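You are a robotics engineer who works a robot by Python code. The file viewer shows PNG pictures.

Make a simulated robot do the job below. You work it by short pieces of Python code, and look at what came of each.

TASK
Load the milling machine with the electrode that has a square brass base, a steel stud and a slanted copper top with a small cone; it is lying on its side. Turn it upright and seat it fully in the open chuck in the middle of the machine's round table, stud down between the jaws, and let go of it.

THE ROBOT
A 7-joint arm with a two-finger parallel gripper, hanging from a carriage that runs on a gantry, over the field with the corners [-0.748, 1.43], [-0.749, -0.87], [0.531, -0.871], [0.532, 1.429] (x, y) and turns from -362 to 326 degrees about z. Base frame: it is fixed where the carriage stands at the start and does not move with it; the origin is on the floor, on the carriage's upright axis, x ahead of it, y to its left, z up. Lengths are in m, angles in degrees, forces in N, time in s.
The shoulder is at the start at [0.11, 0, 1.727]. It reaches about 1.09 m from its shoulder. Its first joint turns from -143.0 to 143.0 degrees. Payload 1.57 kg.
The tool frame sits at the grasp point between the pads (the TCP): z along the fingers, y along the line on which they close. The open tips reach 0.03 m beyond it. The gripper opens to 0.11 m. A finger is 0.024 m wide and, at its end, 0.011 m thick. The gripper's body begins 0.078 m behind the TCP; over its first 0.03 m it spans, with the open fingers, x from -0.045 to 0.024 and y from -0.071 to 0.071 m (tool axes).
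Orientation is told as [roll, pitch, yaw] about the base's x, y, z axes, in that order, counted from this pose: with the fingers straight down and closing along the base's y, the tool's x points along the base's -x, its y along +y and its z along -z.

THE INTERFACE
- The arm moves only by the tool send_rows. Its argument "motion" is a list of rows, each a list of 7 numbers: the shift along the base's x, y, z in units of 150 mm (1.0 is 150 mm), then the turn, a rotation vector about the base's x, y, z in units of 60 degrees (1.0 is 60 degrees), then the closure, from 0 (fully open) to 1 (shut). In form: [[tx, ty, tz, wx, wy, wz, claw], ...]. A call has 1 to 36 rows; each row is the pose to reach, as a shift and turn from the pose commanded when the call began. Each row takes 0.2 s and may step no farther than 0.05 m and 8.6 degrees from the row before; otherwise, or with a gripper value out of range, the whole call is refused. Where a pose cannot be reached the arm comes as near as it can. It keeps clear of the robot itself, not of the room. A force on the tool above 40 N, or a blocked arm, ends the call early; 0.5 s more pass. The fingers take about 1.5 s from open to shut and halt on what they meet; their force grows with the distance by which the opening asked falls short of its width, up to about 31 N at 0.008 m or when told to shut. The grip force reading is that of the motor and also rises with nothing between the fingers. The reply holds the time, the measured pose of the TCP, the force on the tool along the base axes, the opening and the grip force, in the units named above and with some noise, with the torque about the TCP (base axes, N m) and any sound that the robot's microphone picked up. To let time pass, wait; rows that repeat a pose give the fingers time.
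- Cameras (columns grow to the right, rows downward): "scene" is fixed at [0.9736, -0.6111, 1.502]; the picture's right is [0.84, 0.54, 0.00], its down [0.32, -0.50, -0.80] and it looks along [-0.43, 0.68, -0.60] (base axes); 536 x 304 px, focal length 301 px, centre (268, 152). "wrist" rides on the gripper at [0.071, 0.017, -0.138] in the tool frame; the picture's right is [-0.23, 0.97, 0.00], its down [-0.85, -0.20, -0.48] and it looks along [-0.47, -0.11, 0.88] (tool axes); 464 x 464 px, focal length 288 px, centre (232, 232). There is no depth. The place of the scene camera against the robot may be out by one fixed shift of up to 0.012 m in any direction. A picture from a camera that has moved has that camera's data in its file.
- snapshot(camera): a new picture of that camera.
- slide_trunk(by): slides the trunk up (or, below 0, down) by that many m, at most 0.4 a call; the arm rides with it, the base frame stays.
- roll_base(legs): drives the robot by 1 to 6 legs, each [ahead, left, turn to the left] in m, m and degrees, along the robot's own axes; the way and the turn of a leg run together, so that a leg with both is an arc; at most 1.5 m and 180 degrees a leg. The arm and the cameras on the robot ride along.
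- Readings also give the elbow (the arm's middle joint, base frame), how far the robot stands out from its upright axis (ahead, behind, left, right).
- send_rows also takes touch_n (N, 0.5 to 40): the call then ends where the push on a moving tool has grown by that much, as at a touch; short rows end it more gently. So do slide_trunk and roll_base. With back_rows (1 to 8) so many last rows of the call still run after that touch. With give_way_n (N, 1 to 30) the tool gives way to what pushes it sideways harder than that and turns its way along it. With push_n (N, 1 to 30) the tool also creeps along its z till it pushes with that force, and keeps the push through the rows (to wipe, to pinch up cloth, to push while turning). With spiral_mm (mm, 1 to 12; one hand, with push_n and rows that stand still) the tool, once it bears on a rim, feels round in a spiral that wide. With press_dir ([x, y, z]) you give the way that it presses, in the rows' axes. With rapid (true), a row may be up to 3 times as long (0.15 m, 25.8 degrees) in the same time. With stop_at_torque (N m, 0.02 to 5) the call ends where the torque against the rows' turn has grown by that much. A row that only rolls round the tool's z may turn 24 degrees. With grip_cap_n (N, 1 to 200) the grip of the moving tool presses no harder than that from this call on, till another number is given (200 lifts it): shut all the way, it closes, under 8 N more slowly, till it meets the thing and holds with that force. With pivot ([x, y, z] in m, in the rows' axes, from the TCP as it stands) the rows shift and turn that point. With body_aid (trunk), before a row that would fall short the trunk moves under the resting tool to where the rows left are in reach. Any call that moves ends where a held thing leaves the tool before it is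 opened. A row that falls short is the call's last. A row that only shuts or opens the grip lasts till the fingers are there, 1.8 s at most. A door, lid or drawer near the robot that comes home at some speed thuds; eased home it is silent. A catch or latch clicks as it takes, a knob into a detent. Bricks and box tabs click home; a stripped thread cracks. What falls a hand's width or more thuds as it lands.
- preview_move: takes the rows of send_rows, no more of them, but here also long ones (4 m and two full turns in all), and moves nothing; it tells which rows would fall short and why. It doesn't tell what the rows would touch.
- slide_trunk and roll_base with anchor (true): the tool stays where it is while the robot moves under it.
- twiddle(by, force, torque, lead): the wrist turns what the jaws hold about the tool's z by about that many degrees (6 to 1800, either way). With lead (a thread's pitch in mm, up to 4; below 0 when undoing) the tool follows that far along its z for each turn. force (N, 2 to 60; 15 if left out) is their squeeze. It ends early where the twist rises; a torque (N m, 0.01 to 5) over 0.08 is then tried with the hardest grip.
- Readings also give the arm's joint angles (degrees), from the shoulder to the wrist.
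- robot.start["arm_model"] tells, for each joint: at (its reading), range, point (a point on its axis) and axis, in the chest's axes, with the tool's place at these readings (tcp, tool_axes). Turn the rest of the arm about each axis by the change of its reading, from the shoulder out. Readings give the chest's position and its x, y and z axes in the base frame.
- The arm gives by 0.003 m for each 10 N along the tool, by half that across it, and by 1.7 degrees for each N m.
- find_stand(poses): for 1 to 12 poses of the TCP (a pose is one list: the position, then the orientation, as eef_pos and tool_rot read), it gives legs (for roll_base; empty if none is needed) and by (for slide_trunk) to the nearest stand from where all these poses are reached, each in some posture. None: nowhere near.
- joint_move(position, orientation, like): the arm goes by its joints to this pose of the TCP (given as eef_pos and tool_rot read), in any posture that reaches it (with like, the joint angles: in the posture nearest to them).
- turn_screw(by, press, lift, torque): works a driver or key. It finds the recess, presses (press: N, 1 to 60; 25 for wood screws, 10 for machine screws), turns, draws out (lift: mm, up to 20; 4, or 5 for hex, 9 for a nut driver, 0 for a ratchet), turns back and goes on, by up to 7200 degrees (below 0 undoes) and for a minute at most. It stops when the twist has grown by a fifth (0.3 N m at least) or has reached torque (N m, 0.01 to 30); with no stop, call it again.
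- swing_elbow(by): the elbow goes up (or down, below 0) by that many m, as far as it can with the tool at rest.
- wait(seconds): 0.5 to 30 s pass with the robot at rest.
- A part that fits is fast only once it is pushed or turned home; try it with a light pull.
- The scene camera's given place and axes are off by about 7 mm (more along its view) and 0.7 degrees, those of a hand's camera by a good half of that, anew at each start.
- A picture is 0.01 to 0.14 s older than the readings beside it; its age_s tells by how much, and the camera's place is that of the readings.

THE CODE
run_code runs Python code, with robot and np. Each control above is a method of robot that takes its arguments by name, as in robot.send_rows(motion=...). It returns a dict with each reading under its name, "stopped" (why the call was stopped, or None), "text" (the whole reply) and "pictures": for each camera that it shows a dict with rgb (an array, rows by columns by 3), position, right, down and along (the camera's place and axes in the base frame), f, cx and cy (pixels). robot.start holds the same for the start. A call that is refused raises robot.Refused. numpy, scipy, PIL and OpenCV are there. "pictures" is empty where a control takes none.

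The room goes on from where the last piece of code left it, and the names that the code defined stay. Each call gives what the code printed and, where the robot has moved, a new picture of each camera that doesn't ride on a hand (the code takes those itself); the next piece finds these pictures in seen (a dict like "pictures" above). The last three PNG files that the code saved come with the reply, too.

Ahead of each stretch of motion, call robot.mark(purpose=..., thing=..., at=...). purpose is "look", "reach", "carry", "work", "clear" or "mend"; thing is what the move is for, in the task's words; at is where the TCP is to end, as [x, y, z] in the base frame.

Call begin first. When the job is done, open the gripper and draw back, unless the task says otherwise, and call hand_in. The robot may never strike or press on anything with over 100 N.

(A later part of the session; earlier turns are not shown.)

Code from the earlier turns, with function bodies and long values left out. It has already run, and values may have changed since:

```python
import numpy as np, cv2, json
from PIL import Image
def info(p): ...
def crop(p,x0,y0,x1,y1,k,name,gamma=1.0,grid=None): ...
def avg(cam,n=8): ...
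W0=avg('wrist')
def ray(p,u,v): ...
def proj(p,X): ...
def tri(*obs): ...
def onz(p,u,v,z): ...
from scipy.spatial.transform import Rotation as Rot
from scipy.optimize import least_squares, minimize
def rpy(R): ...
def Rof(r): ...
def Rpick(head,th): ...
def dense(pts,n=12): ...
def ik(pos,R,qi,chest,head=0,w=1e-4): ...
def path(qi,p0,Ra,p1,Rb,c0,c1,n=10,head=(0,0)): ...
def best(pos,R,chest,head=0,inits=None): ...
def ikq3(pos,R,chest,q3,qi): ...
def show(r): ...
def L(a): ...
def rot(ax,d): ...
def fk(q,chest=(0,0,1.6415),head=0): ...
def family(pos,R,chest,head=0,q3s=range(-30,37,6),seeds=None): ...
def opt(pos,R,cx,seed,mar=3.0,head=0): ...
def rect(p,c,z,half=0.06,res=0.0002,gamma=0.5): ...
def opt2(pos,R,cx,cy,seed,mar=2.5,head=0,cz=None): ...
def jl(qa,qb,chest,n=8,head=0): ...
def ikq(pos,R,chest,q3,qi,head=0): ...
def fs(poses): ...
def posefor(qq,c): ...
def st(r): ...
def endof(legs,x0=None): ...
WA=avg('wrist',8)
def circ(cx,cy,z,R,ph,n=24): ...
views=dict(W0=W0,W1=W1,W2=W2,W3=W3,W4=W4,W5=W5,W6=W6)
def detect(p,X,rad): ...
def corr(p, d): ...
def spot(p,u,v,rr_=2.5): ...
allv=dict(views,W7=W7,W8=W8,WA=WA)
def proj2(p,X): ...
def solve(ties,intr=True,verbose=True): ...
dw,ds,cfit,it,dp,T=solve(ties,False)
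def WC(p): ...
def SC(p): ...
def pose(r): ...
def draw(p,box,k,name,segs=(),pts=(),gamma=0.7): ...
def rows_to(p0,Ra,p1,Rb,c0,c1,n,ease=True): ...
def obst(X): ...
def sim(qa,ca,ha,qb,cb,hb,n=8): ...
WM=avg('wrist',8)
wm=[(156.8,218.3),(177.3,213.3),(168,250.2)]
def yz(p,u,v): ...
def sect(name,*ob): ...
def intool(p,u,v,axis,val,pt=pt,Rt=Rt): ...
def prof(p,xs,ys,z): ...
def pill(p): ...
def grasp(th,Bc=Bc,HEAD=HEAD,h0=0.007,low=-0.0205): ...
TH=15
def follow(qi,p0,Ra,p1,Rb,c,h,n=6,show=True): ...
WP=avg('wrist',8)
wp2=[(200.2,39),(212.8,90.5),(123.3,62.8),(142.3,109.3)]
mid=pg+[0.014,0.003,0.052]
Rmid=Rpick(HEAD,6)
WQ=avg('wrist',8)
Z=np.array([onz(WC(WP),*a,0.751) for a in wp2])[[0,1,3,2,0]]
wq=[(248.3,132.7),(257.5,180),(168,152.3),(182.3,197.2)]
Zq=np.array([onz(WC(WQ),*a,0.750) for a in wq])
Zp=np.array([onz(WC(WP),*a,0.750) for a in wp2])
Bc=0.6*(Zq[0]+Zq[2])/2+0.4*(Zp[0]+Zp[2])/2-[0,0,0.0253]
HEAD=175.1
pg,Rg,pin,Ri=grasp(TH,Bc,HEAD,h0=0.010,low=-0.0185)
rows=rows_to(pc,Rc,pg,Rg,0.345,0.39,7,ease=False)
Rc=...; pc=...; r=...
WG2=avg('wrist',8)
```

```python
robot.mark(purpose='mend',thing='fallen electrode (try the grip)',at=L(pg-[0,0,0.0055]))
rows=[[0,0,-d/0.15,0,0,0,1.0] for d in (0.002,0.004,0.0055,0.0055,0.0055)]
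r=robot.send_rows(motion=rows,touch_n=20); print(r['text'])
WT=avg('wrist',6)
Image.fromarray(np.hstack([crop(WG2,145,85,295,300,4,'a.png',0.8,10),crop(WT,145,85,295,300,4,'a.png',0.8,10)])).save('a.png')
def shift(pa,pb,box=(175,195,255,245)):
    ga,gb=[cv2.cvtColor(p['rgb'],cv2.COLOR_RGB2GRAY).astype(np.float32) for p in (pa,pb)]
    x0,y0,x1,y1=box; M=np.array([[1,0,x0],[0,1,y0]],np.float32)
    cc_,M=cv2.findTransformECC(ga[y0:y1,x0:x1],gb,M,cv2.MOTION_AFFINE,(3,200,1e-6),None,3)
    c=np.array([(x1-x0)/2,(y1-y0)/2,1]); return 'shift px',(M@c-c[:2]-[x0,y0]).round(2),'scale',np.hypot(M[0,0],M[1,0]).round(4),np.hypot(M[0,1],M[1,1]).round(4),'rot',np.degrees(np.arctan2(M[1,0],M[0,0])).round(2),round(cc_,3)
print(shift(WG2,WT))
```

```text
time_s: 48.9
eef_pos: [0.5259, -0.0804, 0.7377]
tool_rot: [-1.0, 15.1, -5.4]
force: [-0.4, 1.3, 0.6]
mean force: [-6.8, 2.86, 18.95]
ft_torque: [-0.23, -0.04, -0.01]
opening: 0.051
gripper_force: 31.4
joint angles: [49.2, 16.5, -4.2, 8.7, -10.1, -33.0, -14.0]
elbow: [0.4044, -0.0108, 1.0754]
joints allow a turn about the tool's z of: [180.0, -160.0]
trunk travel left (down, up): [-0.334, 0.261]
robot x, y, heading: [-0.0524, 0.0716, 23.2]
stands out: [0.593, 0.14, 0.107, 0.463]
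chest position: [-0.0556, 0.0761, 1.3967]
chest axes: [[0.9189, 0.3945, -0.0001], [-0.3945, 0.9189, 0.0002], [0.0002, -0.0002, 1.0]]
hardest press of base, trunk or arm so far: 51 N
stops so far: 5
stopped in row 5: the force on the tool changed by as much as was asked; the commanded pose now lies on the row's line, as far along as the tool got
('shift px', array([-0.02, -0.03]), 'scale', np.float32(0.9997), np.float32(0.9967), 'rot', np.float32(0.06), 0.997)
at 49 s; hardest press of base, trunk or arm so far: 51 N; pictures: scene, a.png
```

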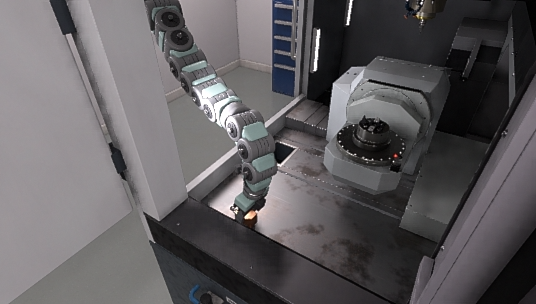

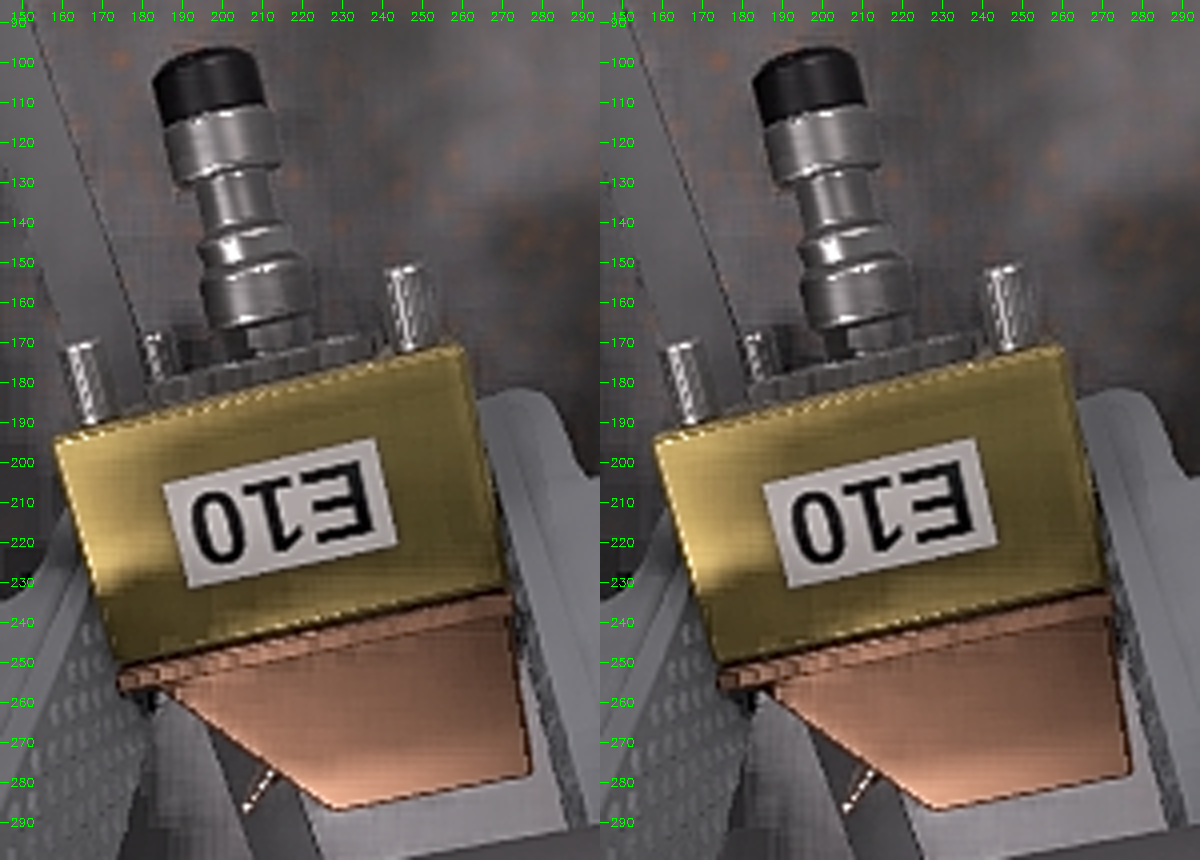

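```python
cams={n:corr(corr(allv[n],dp[n]),dw) for n in views}
C0_=np.array([cfit[0],cfit[1]]); print(cfit)
for z in (0.986,):
    Image.fromarray(np.vstack([np.hstack([rect(cams[n],C0_,z,0.048,0.0002,0.5) for n in ('W0','W1','W2')]),np.hstack([rect(cams[n],C0_,z,0.048,0.0002,0.5) for n in ('W3','W4','W5')])])).save('a.png')
# plane sweep for the heights of the ring and of the jaws
def patch(n,z,mask_fn,half=0.045,res=0.0005):
    p=cams[n]; g=np.arange(-half,half,res); X,Y=np.meshgrid(g,g); m=mask_fn(X,Y)
    uv=proj(p,np.c_[C0_[0]+X[m],C0_[1]+Y[m],np.full(m.sum(),z)])-0.5
    G=np.log(cv2.cvtColor(p['rgb'],cv2.COLOR_RGB2GRAY).astype(np.float32)+10)
    v=cv2.remap(G,uv[None,:,0].astype(np.float32),uv[None,:,1].astype(np.float32),cv2.INTER_CUBIC)[0]; return (v-v.mean())/v.std()
for name,fn in (('bore',lambda X,Y:np.hypot(X,Y)<0.012),('jaw-',lambda X,Y:(abs(X)<0.011)&(Y<-0.013)&(Y>-0.028)),('jaw+',lambda X,Y:(abs(X)<0.011)&(Y>0.013)&(Y<0.028)),('blk-',lambda X,Y:(abs(X)<0.006)&(Y<-0.029)&(Y>-0.041))):
    zs=np.arange(0.975,1.0,0.001); s=[]
    for z in zs:
        V=[patch(n,z,fn) for n in ('W0','W1','W2','W3','W5')]; s.append(np.mean([np.mean(V[i]*V[j]) for i in range(5) for j in range(i)]))
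    print(name,zs[np.argmax(s)],np.max(s))
crop(WT,145,85,295,300,6,'b.png',0.8,10);
```

```text
[0.791  0.2783 0.9263 0.1042 5.8964]
bore 0.992 0.6694459
jaw- 0.991 0.9134358
jaw+ 0.991 0.9368596
blk- 0.988 0.71983796
at 49 s; hardest press of base, trunk or arm so far: 51 N; pictures: a.png, b.png
```

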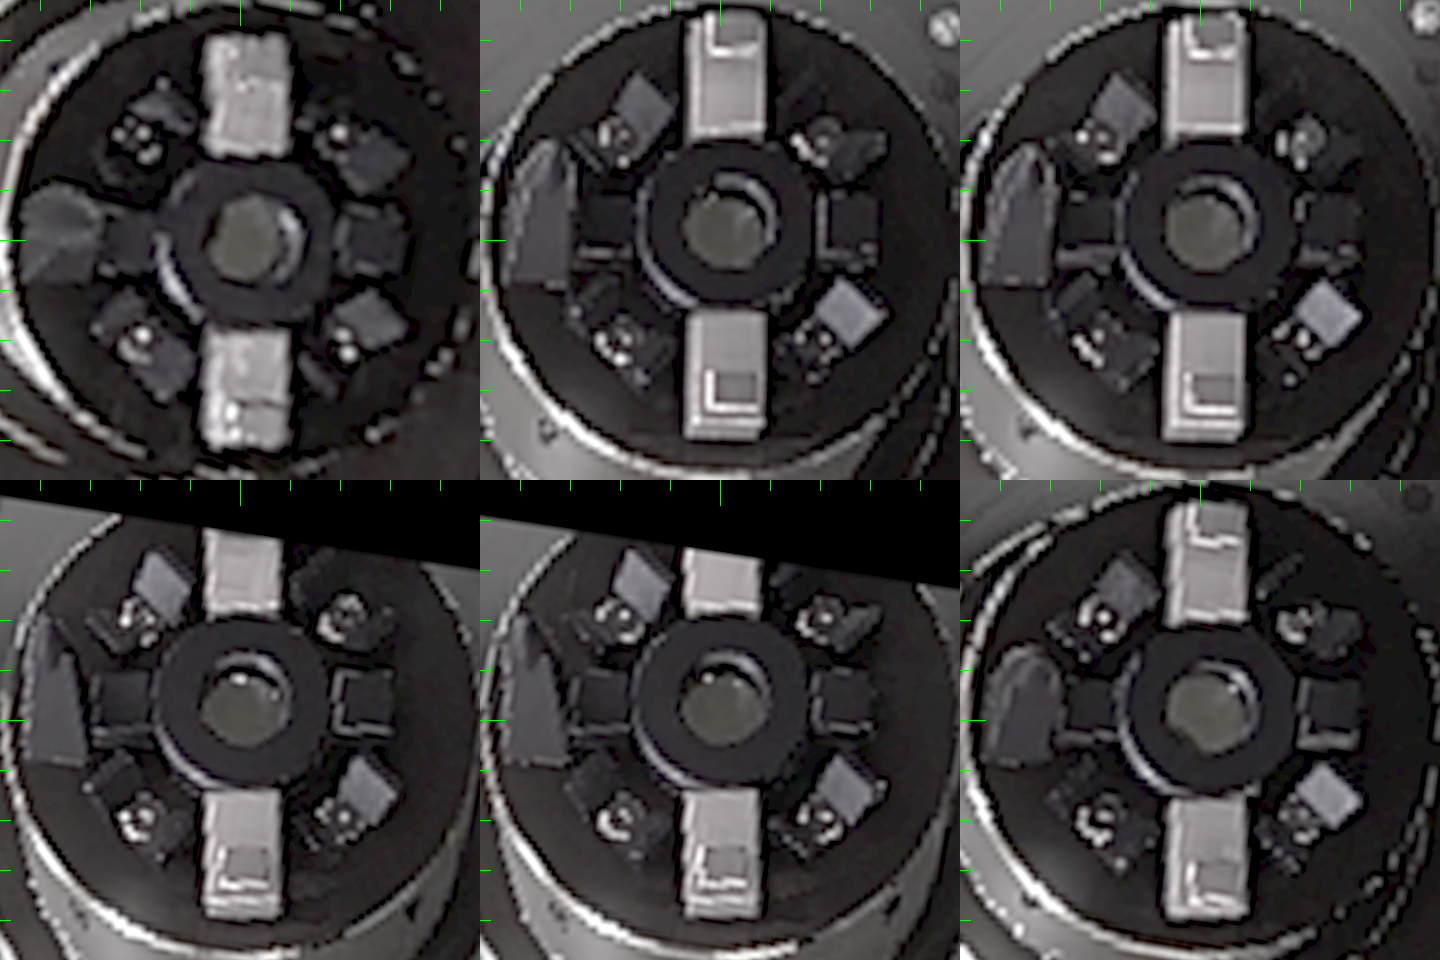

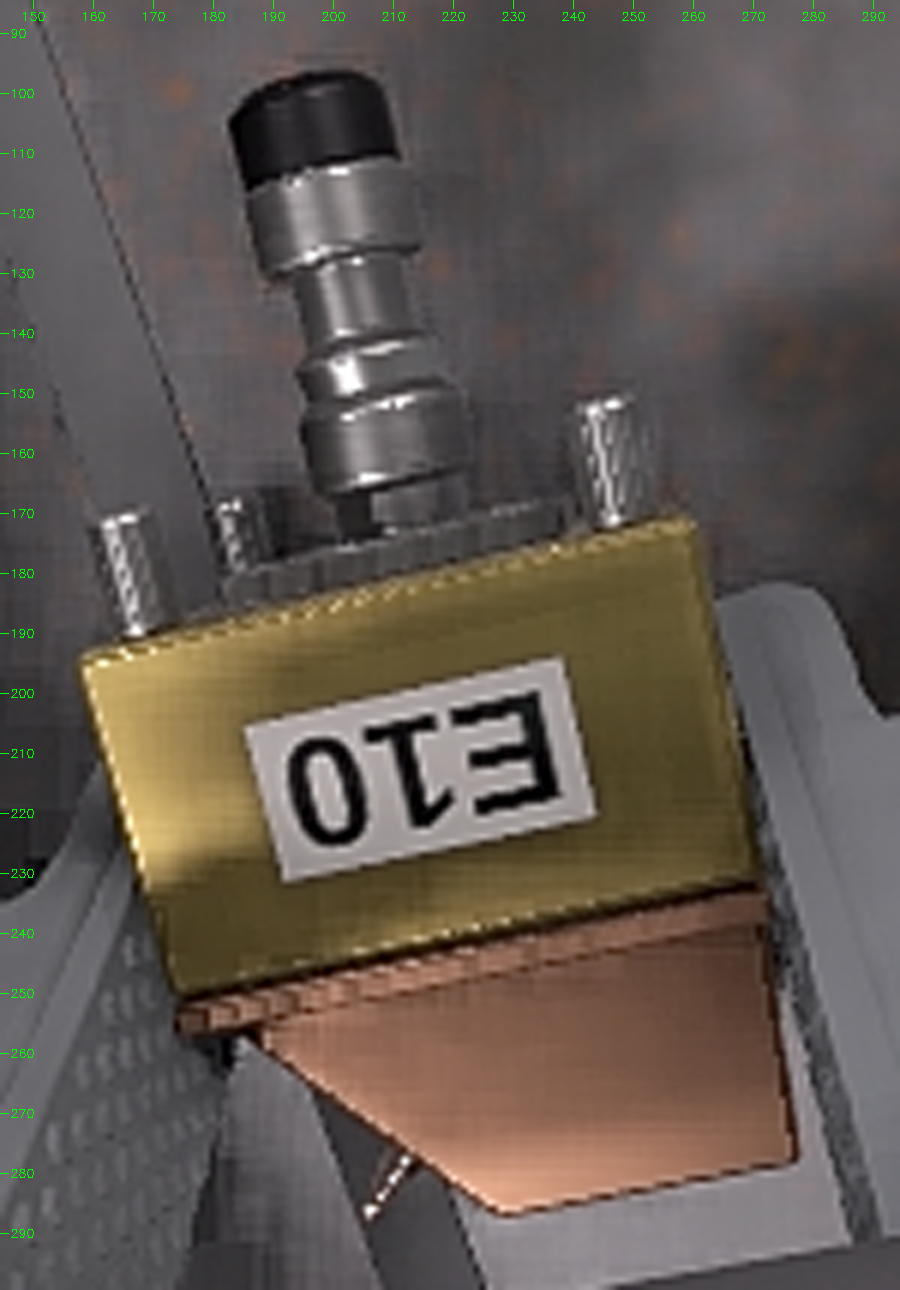

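```python
def camtool(p,r):
    pt,Rt=pose(r); q=WC(p); o=dict(q); o['position']=Rt.T@(q['position']-pt)
    for k in ('right','down','along'): o[k]=Rt.T@q[k]
    return o
CT=camtool(WT,r); print({k:CT[k] for k in ('position','right','down','along')})
cor=np.array([(157.6,193.7),(260.6,169.8),(271.5,231.5),(173.5,251.2)])
def eframe(v):
    Rm=Rot.from_euler('xyz',v[3:6],degrees=True).as_matrix(); c,s=np.cos(np.radians(TH)),np.sin(np.radians(TH))
    return v[:3],Rm@np.array([c,0,s]),Rm@np.array([s,0,-c]),Rm@np.array([0,1.,0])
def fcor(v):
    o,a,s,l=eframe(v); w=0.0254
    X=np.array([o+s*w-l*w,o+s*w+l*w,o+s*w+l*w-a*v[6],o+s*w-l*w-a*v[6]])
    return np.r_[(proj(CT,X)-cor).ravel()/0.4,v[3]/0.3,v[4]/0.5,v[5]/0.3]
rr=least_squares(fcor,[0.025,0,0.02,0,0,0,0.029],x_scale=[.001]*3+[1]*3+[.001]); print(rr.x,rr.fun.round(1))
E_o,E_a,E_s,E_l=eframe(rr.x)
def ring(o,a,s,l,h,R): return [o+a*h+R*(s*np.cos(t)+l*np.sin(t)) for t in np.linspace(0,2*np.pi,40)]
segs=[ring(E_o,E_a,E_s,E_l,h,R) for h,R in ((0.0455,0.0065),(0.037,0.0078),(0.029,0.0078),(0.010,0.0078))]
segs+=[[c+E_a*h for h in (0,0.011)] for c in [E_o+E_s*a*0.02+E_l*b*0.02 for a in (-1,1) for b in (-1,1)]]
draw(CT,(145,85,295,260),7,'a.png',segs,gamma=0.8)
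from scipy.interpolate import PchipInterpolator
from scipy.spatial.transform import RotationSpline
Ri=Rof([0,TH-90,0]); bore=np.array([0.791,0.2783,0.992])
pin=bore-Ri@E_o; print('TCP with base bottom level with ring',pin,Ri@E_a)
hover=pin+[0,0,0.0455+0.018]
pc=pg-[0,0,0.0005]; Rc=Rg
WPs=np.array([pc,pc+[0.012,0.004,0.042],pc+[0.045,0.018,0.095],[0.64,-0.015,0.935],[0.715,0.12,1.085],[0.762,0.235,1.122],hover+[0,0,0.016],hover])
pit=np.array([15,10,-3,-28,-58,-72,-75,-75.]); yaw=np.array([-4.9,-4.9,-4.5,-3.5,-1.5,0,0,0])
sl=np.r_[0,np.cumsum(np.linalg.norm(np.diff(WPs,axis=0),axis=1))]; print(sl)
N=36; tt=np.arange(1,N+1)/N; vel=np.minimum(1,np.minimum((tt-0.5/N)/0.2,(1-tt+0.5/N)/0.25)); ss=np.cumsum(vel)/vel.sum()*sl[-1]
Pp=PchipInterpolator(sl,WPs)(ss); pp_=PchipInterpolator(sl,pit)(ss); yy_=PchipInterpolator(sl,yaw)(ss)
Rs=[Rof([0,a,b]) for a,b in zip(pp_,yy_)]
rows=[L(np.r_[(P_-pc)/0.15,Rot.from_matrix(R_@Rc.T).as_rotvec(degrees=True)/60,1.0]) for P_,R_ in zip(Pp,Rs)]
Ep=np.array([E_o+E_a*h+E_s*s+E_l*l for h in (0.011,-0.06) for s in (-.026,.026) for l in (-.026,.026)]+[E_o+E_a*0.046]+[[0.09,0.017,-0.138]])
for i in range(0,N,3): print(i,Pp[i].round(3),round(pp_[i]),'%.3f'%obst(Pp[i]+Ep@Rs[i].T).min())
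print('max step',np.linalg.norm(np.diff(Pp,axis=0),axis=1).max()); print(robot.preview_move(motion=rows)['text'])
```

```text
{'position': array([ 0.074 ,  0.0232, -0.1352]), 'right': array([-0.2285,  0.9735,  0.0044]), 'down': array([-0.8525, -0.1979, -0.4838]), 'along': array([-0.4701, -0.1143,  0.8752])}
[ 0.0257  0.0009  0.0211  0.0185 -0.08    0.0556  0.0301] [-0.7 -0.8 -1.3  1.2  1.6 -0.2  0.4 -0.3  0.1 -0.2  0.2]
TCP with base bottom level with ring [0.7773 0.2774 1.0223] [ 0.0014  0.0009 -1.    ]
[0.     0.0439 0.1078 0.2399 0.4552 0.5848 0.6342 0.6502]
0 [ 0.526 -0.08   0.739] 15 0.042
3 [ 0.532 -0.078  0.763] 12 0.044
6 [ 0.555 -0.069  0.81 ] 3 0.053
9 [ 0.593 -0.05   0.866] -11 0.072
12 [ 0.631 -0.024  0.92 ] -24 0.104
15 [0.659 0.009 0.973] -36 0.114
18 [0.683 0.052 1.028] -46 0.092
21 [0.706 0.101 1.073] -55 0.095
24 [0.731 0.156 1.102] -63 0.066
27 [0.756 0.219 1.121] -71 0.036
30 [0.775 0.27  1.112] -75 0.025
33 [0.777 0.277 1.092] -75 0.005
max step 0.024537834040991833
every row is in reach
at 49 s; hardest press of base, trunk or arm so far: 51 N; pictures: scene, a.png
```

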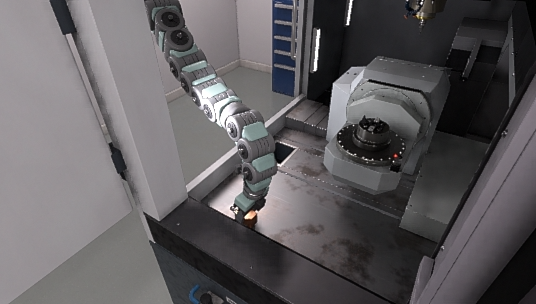

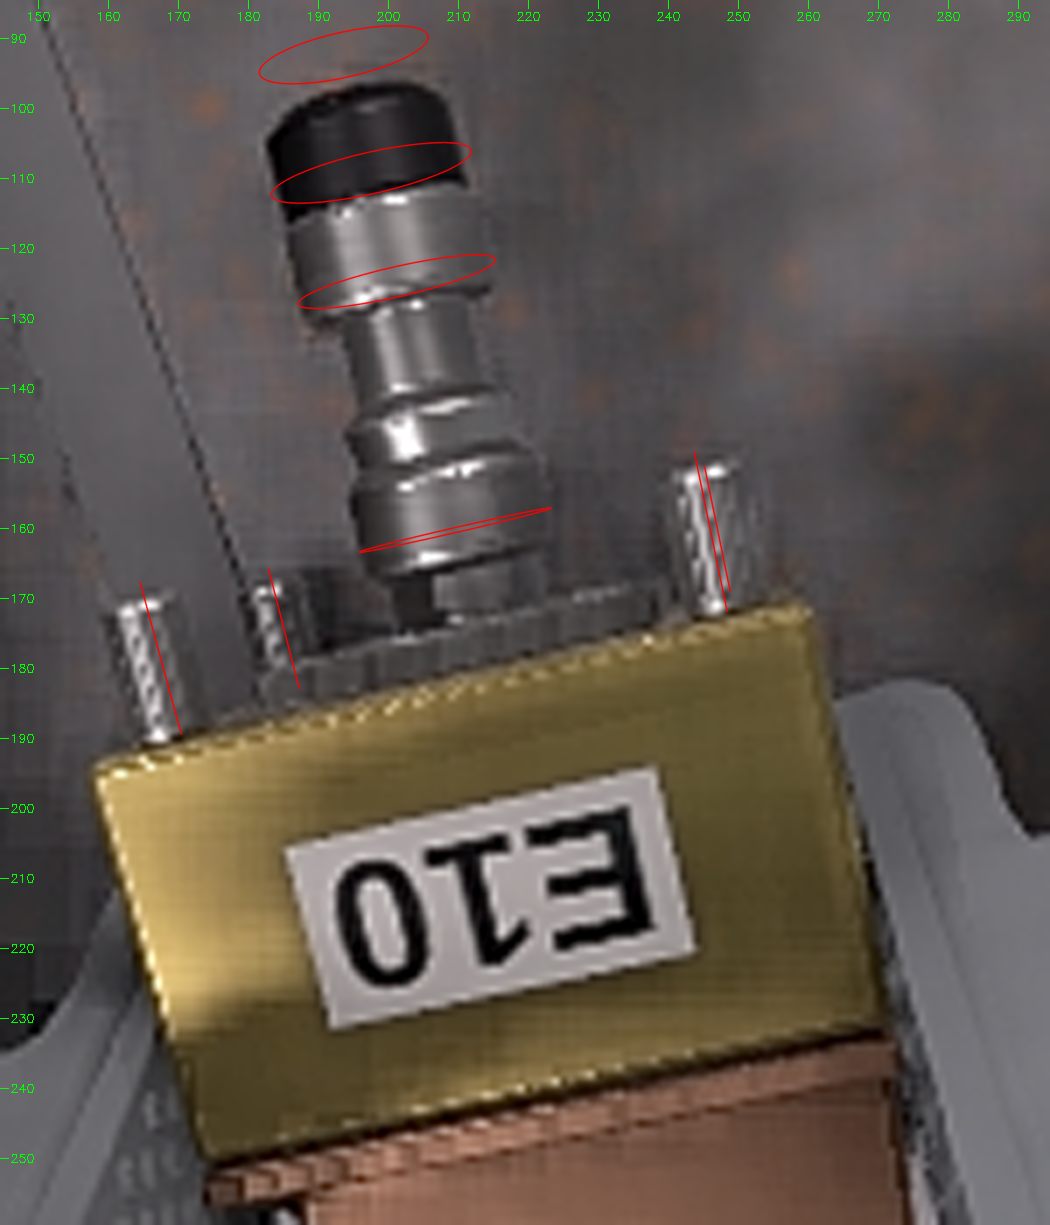

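```python
robot.mark(purpose='carry',thing='electrode',at=L(hover))
r=robot.send_rows(motion=rows); print(r['text']); pc,Rc=hover,Ri
WH=avg('wrist',8); crop(WH,0,0,464,464,2,'w.png',0.7,20); rH=r
SH=avg('scene',8); crop(SH,300,60,420,170,9,'a.png',0.6,10)
try: print(shift(WT,WH))
except Exception as ex: print('no match',ex)
```

```text
time_s: 57.2
eef_pos: [0.7774, 0.2765, 1.0868]
tool_rot: [-0.4, -74.7, -0.6]
force: [-0.2, -0.2, -11.2]
ft_torque: [0.0, 0.15, 0.01]
opening: 0.051
gripper_force: 30.9
joint angles: [14.7, 9.4, -13.0, 23.2, -37.4, -15.5, 9.4]
elbow: [0.3174, 0.2606, 1.0686]
joints allow a turn about the tool's z of: [170.0, -230.0]
trunk travel left (down, up): [-0.334, 0.261]
robot x, y, heading: [-0.0525, 0.0716, 23.2]
stands out: [0.888, 0.141, 0.1, 0.191]
chest position: [-0.0567, 0.0755, 1.3949]
chest axes: [[0.9189, 0.3945, -0.0011], [-0.3945, 0.9189, 0.0002], [0.001, 0.0003, 1.0]]
hardest press of base, trunk or arm so far: 51 N
stops so far: 5
('shift px', array([-0.08, -0.06]), 'scale', np.float32(0.9946), np.float32(1.0008), 'rot', np.float32(-0.09), 0.887)
at 57 s; hardest press of base, trunk or arm so far: 51 N; pictures: scene, w.png, a.png
```

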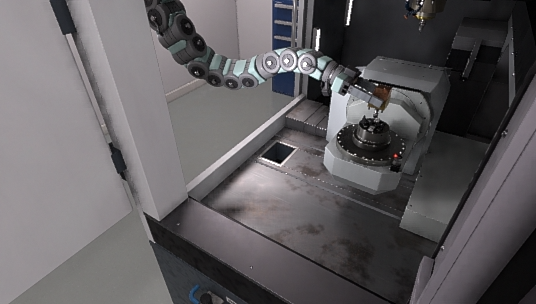

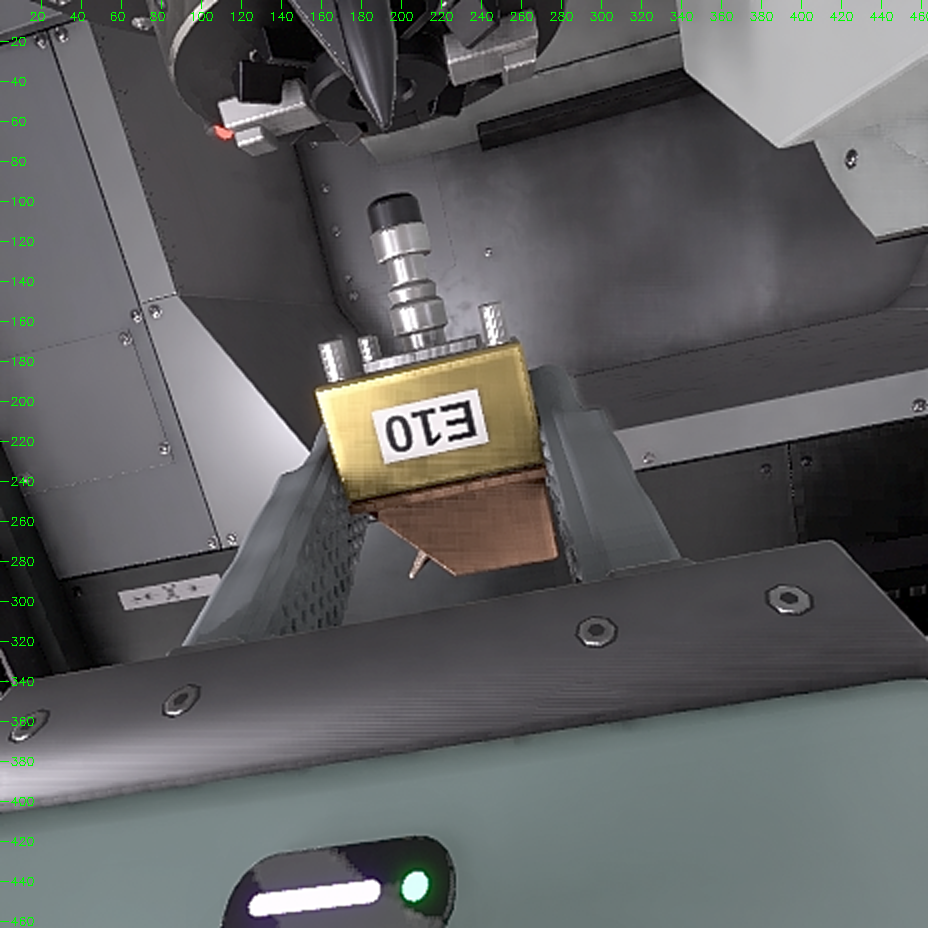

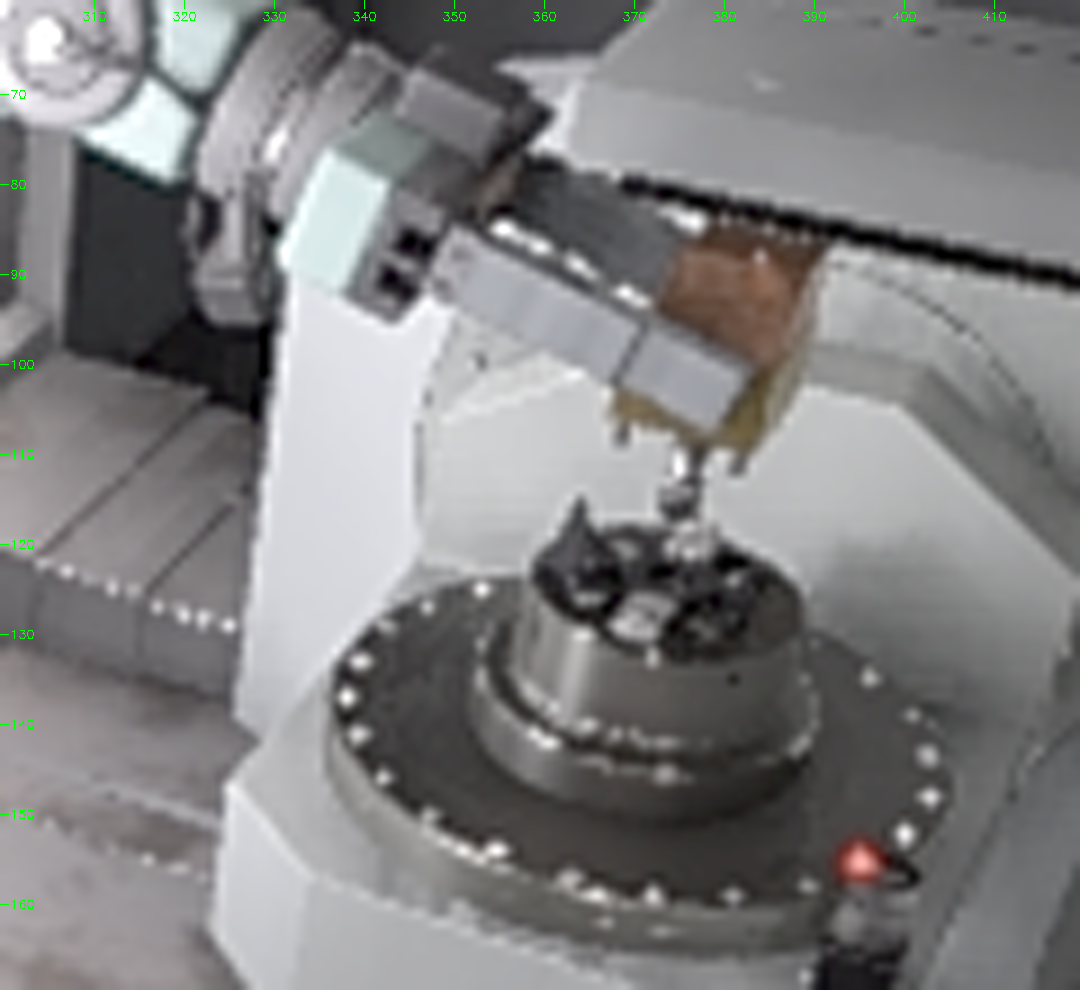

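```python
def chuck(c,yaw=0):
    ex,ey,ez=rot('z',yaw).T; c=np.array(c)
    segs=[ring(c,ez,ex,ey,0,R) for R in (0.0083,0.017)]
    for sg in (-1,1): segs.append([c+ex*a+ey*sg*b-ez*0.001 for a,b in ((-.0075,.0165),(.0075,.0165),(.0075,.041),(-.0075,.041),(-.0075,.0165))])
    return segs
pt,Rt=pose(rH); tip=pt+Rt@(E_o+E_a*0.0425); print('tip',tip,'axis',Rt@E_a)
draw(WC(WH),(90,0,300,130),6,'a.png',chuck(bore)+[[tip,tip+Rt@E_a*(tip[2]-0.992)]],gamma=0.5)
crop(WH,90,0,300,130,6,'b.png',0.45,10);
```

```text
tip [0.7908 0.277  1.0139] axis [-0.0039 -0.0009 -1.    ]
at 57 s; hardest press of base, trunk or arm so far: 51 N; pictures: a.png, b.png
```

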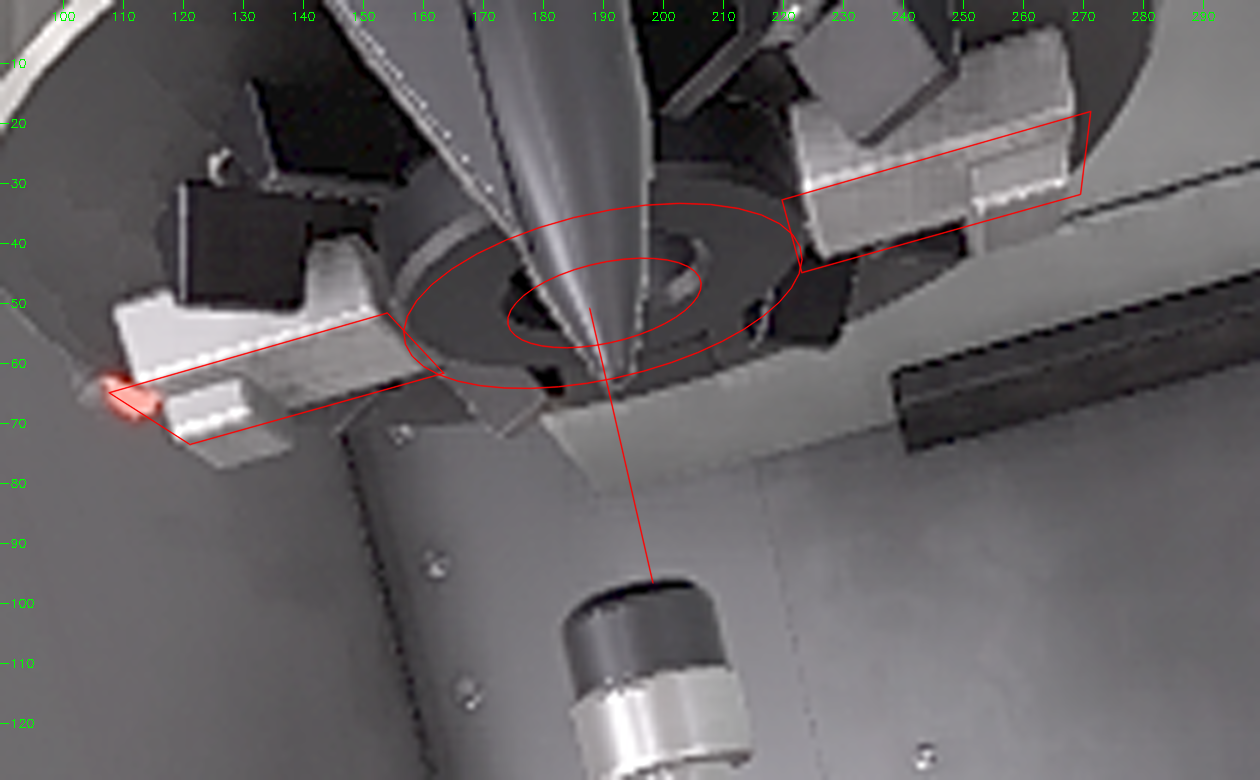

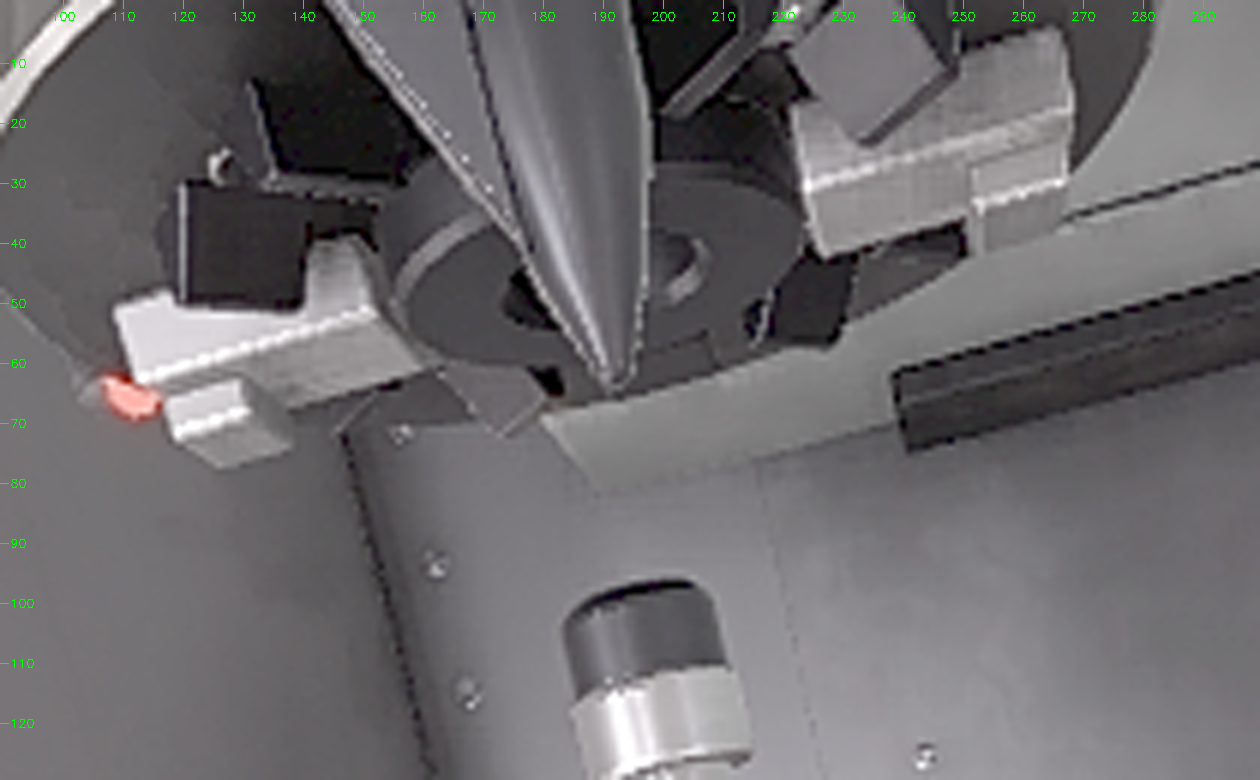

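```python
sn=[robot.snapshot(camera='wrist') for i in range(12)]
print(list(sn[0].keys()))
if 'eef_pos' in sn[0]:
    print(np.std([s['eef_pos'] for s in sn],0),np.mean([s['eef_pos'] for s in sn],0),np.mean([s['tool_rot'] for s in sn],0))
print(np.std([s['pictures']['wrist']['position'] for s in sn],0),sn[0]['pictures']['wrist']['position'],WH['position'])
# nominal mount from the start readings
Mn=np.stack([W0['right'],W0['down'],W0['along']],1)
def nominal():
    c=dict(position=np.array([0.071,0.017,-0.138]),right=np.array([-0.227,0.9739,0.0]),down=np.array([-0.8552,-0.1994,-0.4784]),along=np.array([-0.4661,-0.1086,0.8781]),f=288.2,cx=232.,cy=232.); return c
for p,rr_ in ((WH,rH),(WG2,None),(WQ,None),(WA,None),(W0,robot.start)):
    if rr_ is not None:
        pt,Rt=pose(rr_); print(Rt.T@(p['position']-pt),Rt.T@p['right'],Rt.T@p['along'])
Wh=WC(WH)
J={'ni-':(151.5,50.5),'fi-':(160.5,60.5),'no-':(111.5,63.5),'ni+':(223.3,30.7),'fi+':(227.5,42.8),'no+':(268.5,18.7)}
for z in (0.988,0.990,0.992):
    X={k:onz(Wh,*v,z) for k,v in J.items()}
    print(z,'centre',np.mean([X[k] for k in ('ni-','fi-','ni+','fi+')],0),'outer mid',(X['no-']+X['no+'])/2,'inner',np.linalg.norm(X['ni-']-X['ni+']).round(4),'outer',np.linalg.norm(X['no-']-X['no+']).round(4),'width',np.linalg.norm(X['ni-']-X['fi-']).round(4),np.linalg.norm(X['ni+']-X['fi+']).round(4),'yaw',np.degrees(np.arctan2(*(X['no+']-X['no-'])[1::-1]))-90)
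Image.fromarray(np.hstack([rect(cams[n],C0_,0.991,0.046,0.0002,0.8) for n in ('W0','W1','W5')])).save('a.png')
crop(WH,150,85,270,200,9,'b.png',0.8,10);
```

```text
['stopped', 'text', 'taken', 'pictures']
[0. 0. 0.] [0.6261 0.2943 1.0546] [0.6261 0.2943 1.0546]
[ 0.071   0.0153 -0.1377] [-0.2244  0.9745 -0.0026] [-0.4677 -0.1053  0.8775]
[ 0.0701  0.0158 -0.1386] [-0.227   0.9739 -0.0027] [-0.4661 -0.1062  0.8783]
0.988 centre [0.7966 0.2779 0.988 ] outer mid [0.7903 0.2777 0.988 ] inner 0.037 outer 0.082 width 0.015 0.0156 yaw -0.19230239123940862
0.99 centre [0.7913 0.2786 0.99  ] outer mid [0.7852 0.2784 0.99  ] inner 0.0359 outer 0.0794 width 0.0145 0.0151 yaw -0.19230239123942283
0.992 centre [0.786  0.2793 0.992 ] outer mid [0.7801 0.279  0.992 ] inner 0.0347 outer 0.0768 width 0.014 0.0146 yaw -0.1923023912393802
at 57 s; hardest press of base, trunk or arm so far: 51 N; pictures: a.png, b.png
```

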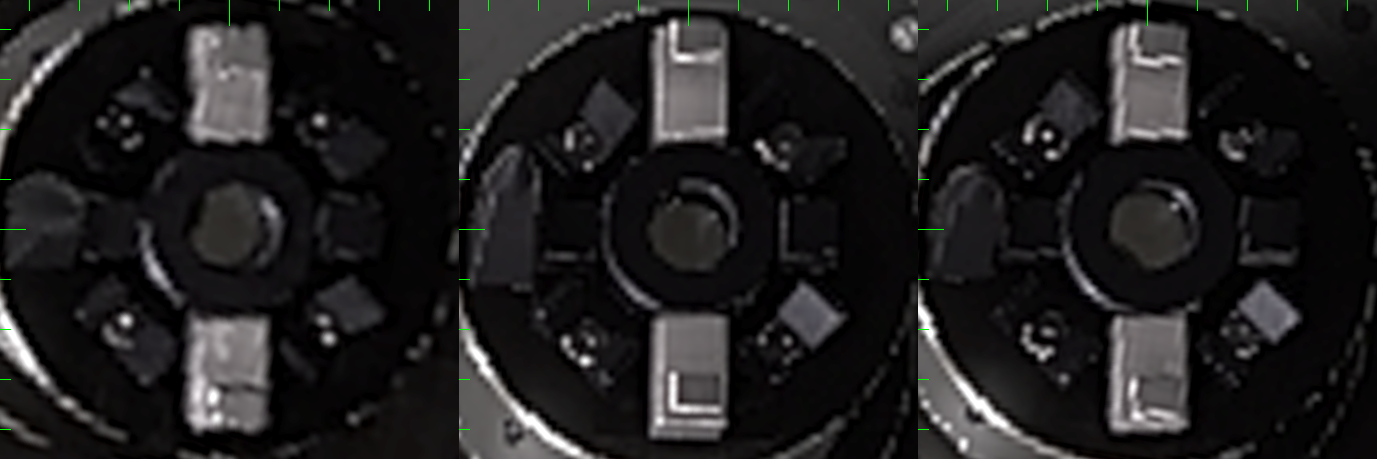

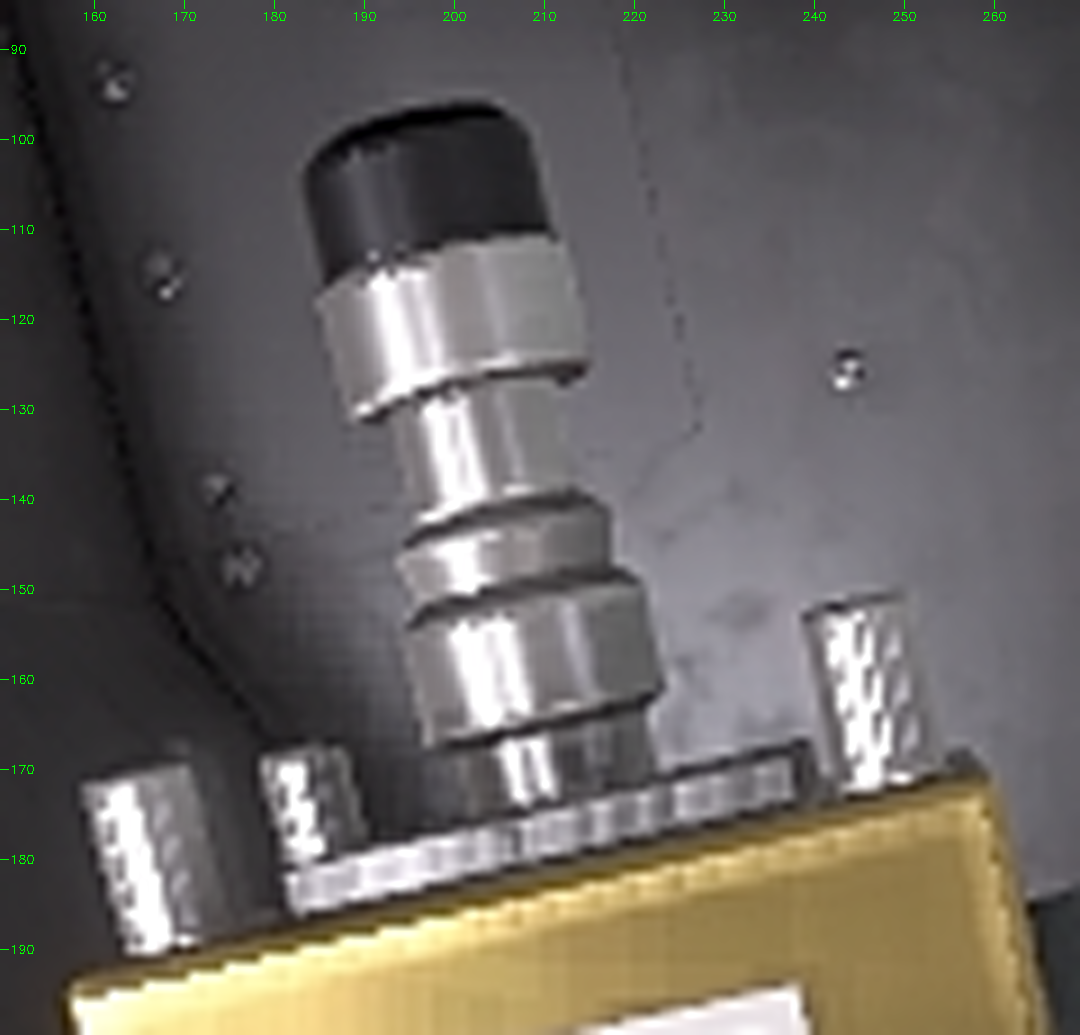

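```python
axp=np.array([(196.5,105.9),(199.95,120.8),(208.9,158.2)])
def fitE(Wc,cor,axp,wd=0.0254):
    def fr(v):
        Rm=Rot.from_euler('xyz',v[3:6],degrees=True).as_matrix(); return v[:3],Rm@[0,0,-1.],Rm@[-1.,0,0],Rm@[0,1.,0]
    def f(v):
        o,a,s,l=fr(v); X=np.array([o+s*wd-l*wd,o+s*wd+l*wd,o+s*wd+l*wd-a*v[6],o+s*wd-l*wd-a*v[6]])
        A_,B_=proj(Wc,np.array([o,o+a*0.04])); n=np.array([(B_-A_)[1],-(B_-A_)[0]]); n/=np.linalg.norm(n)
        return np.r_[(proj(Wc,X)-cor).ravel()/0.5,(axp-A_)@n/0.3,v[3]/0.5,(v[4]-0.2)/0.4,(v[5]+0.3)/0.5]
    rr=least_squares(f,[0.79,0.278,1.056,0,0,0,0.03],x_scale=[.001]*3+[1]*3+[.001]); return rr.x,fr(rr.x),rr.fun
for wd in (0.025,0.0254):
    v,(o,a,s,l),res=fitE(Wh,cor,axp,wd); print(wd,v,res.round(1)); print('  tip',o+a*0.0425,'axis at ring',o+a*(o[2]-0.990),'a',a)
print('scene check',proj(SC(SH),o+a*0.04),proj(SC(SH),[0.7913,0.2786,0.991]))
```

```text
0.025 [ 0.7903  0.2752  1.0563 -0.3094  0.2424 -0.8399  0.0296] [-1.  -0.2 -1.7  0.8  1.  -0.4  0.3  0.1  0.2  0.5  0.3 -0.6  0.1 -1.1]
  tip [0.7901 0.2749 1.0138] axis at ring [0.79   0.2748 0.99  ] a [-0.0043 -0.0053 -1.    ]
0.0254 [ 0.7929  0.2748  1.0564 -0.3094  0.2424 -0.8399  0.0301] [-1.  -0.2 -1.7  0.8  1.  -0.4  0.3  0.1  0.2  0.5  0.3 -0.6  0.1 -1.1]
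  tip [0.7927 0.2746 1.0139] axis at ring [0.7926 0.2744 0.99  ] a [-0.0043 -0.0053 -1.    ]
scene check [[375.9073 117.8075]] [[374.2677 124.0292]]
at 57 s; hardest press of base, trunk or arm so far: 51 N; pictures: none, as the robot has not moved
```

```python
dR=np.array([0.1,-0.2,0.7]); dxy=np.array([0.0,0.0036])
rows=[]
for i,dz in enumerate(np.arange(0.005,0.0701,0.005)):
    s=min(1,(i+1)/2); rows.append(L(np.r_[dxy*s/0.15,-dz/0.15,dR*s/60,1.0]))
robot.mark(purpose='carry',thing='electrode into the chuck',at=L(pc+[0,0.0036,-0.062]))
r=robot.send_rows(motion=rows,touch_n=6); print(r['text'])
WI=avg('wrist',6); crop(WI,60,40,340,300,4,'w.png',0.6,20); print(shift(WT,WI))
SI=avg('scene',6); crop(SI,320,70,420,160,10,'a.png',0.6,10);
```

```text
time_s: 60.7
eef_pos: [0.78, 0.279, 1.0226]
tool_rot: [0.1, -75.1, 0.0]
force: [2.6, -1.4, -8.4]
ft_torque: [-0.06, 0.02, 0.03]
opening: 0.051
gripper_force: 31.0
joint angles: [16.9, 8.5, -12.5, 20.8, -39.7, -11.7, 15.6]
elbow: [0.309, 0.2512, 1.0386]
joints allow a turn about the tool's z of: [160.0, -240.0]
trunk travel left (down, up): [-0.334, 0.261]
robot x, y, heading: [-0.0525, 0.0716, 23.2]
stands out: [0.89, 0.14, 0.1, 0.188]
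chest position: [-0.0562, 0.0753, 1.3948]
chest axes: [[0.9189, 0.3944, -0.0006], [-0.3944, 0.9189, -0.0002], [0.0005, 0.0004, 1.0]]
hardest press of base, trunk or arm so far: 51 N
stops so far: 5
stopped in row 14: the force on the tool changed by as much as was asked; the commanded pose now lies on the row's line, as far along as the tool got
('shift px', array([-2.99,  3.12]), 'scale', np.float32(0.9737), np.float32(1.3385), 'rot', np.float32(-5.66), 0.403)
at 61 s; hardest press of base, trunk or arm so far: 51 N; pictures: scene, w.png, a.png
```

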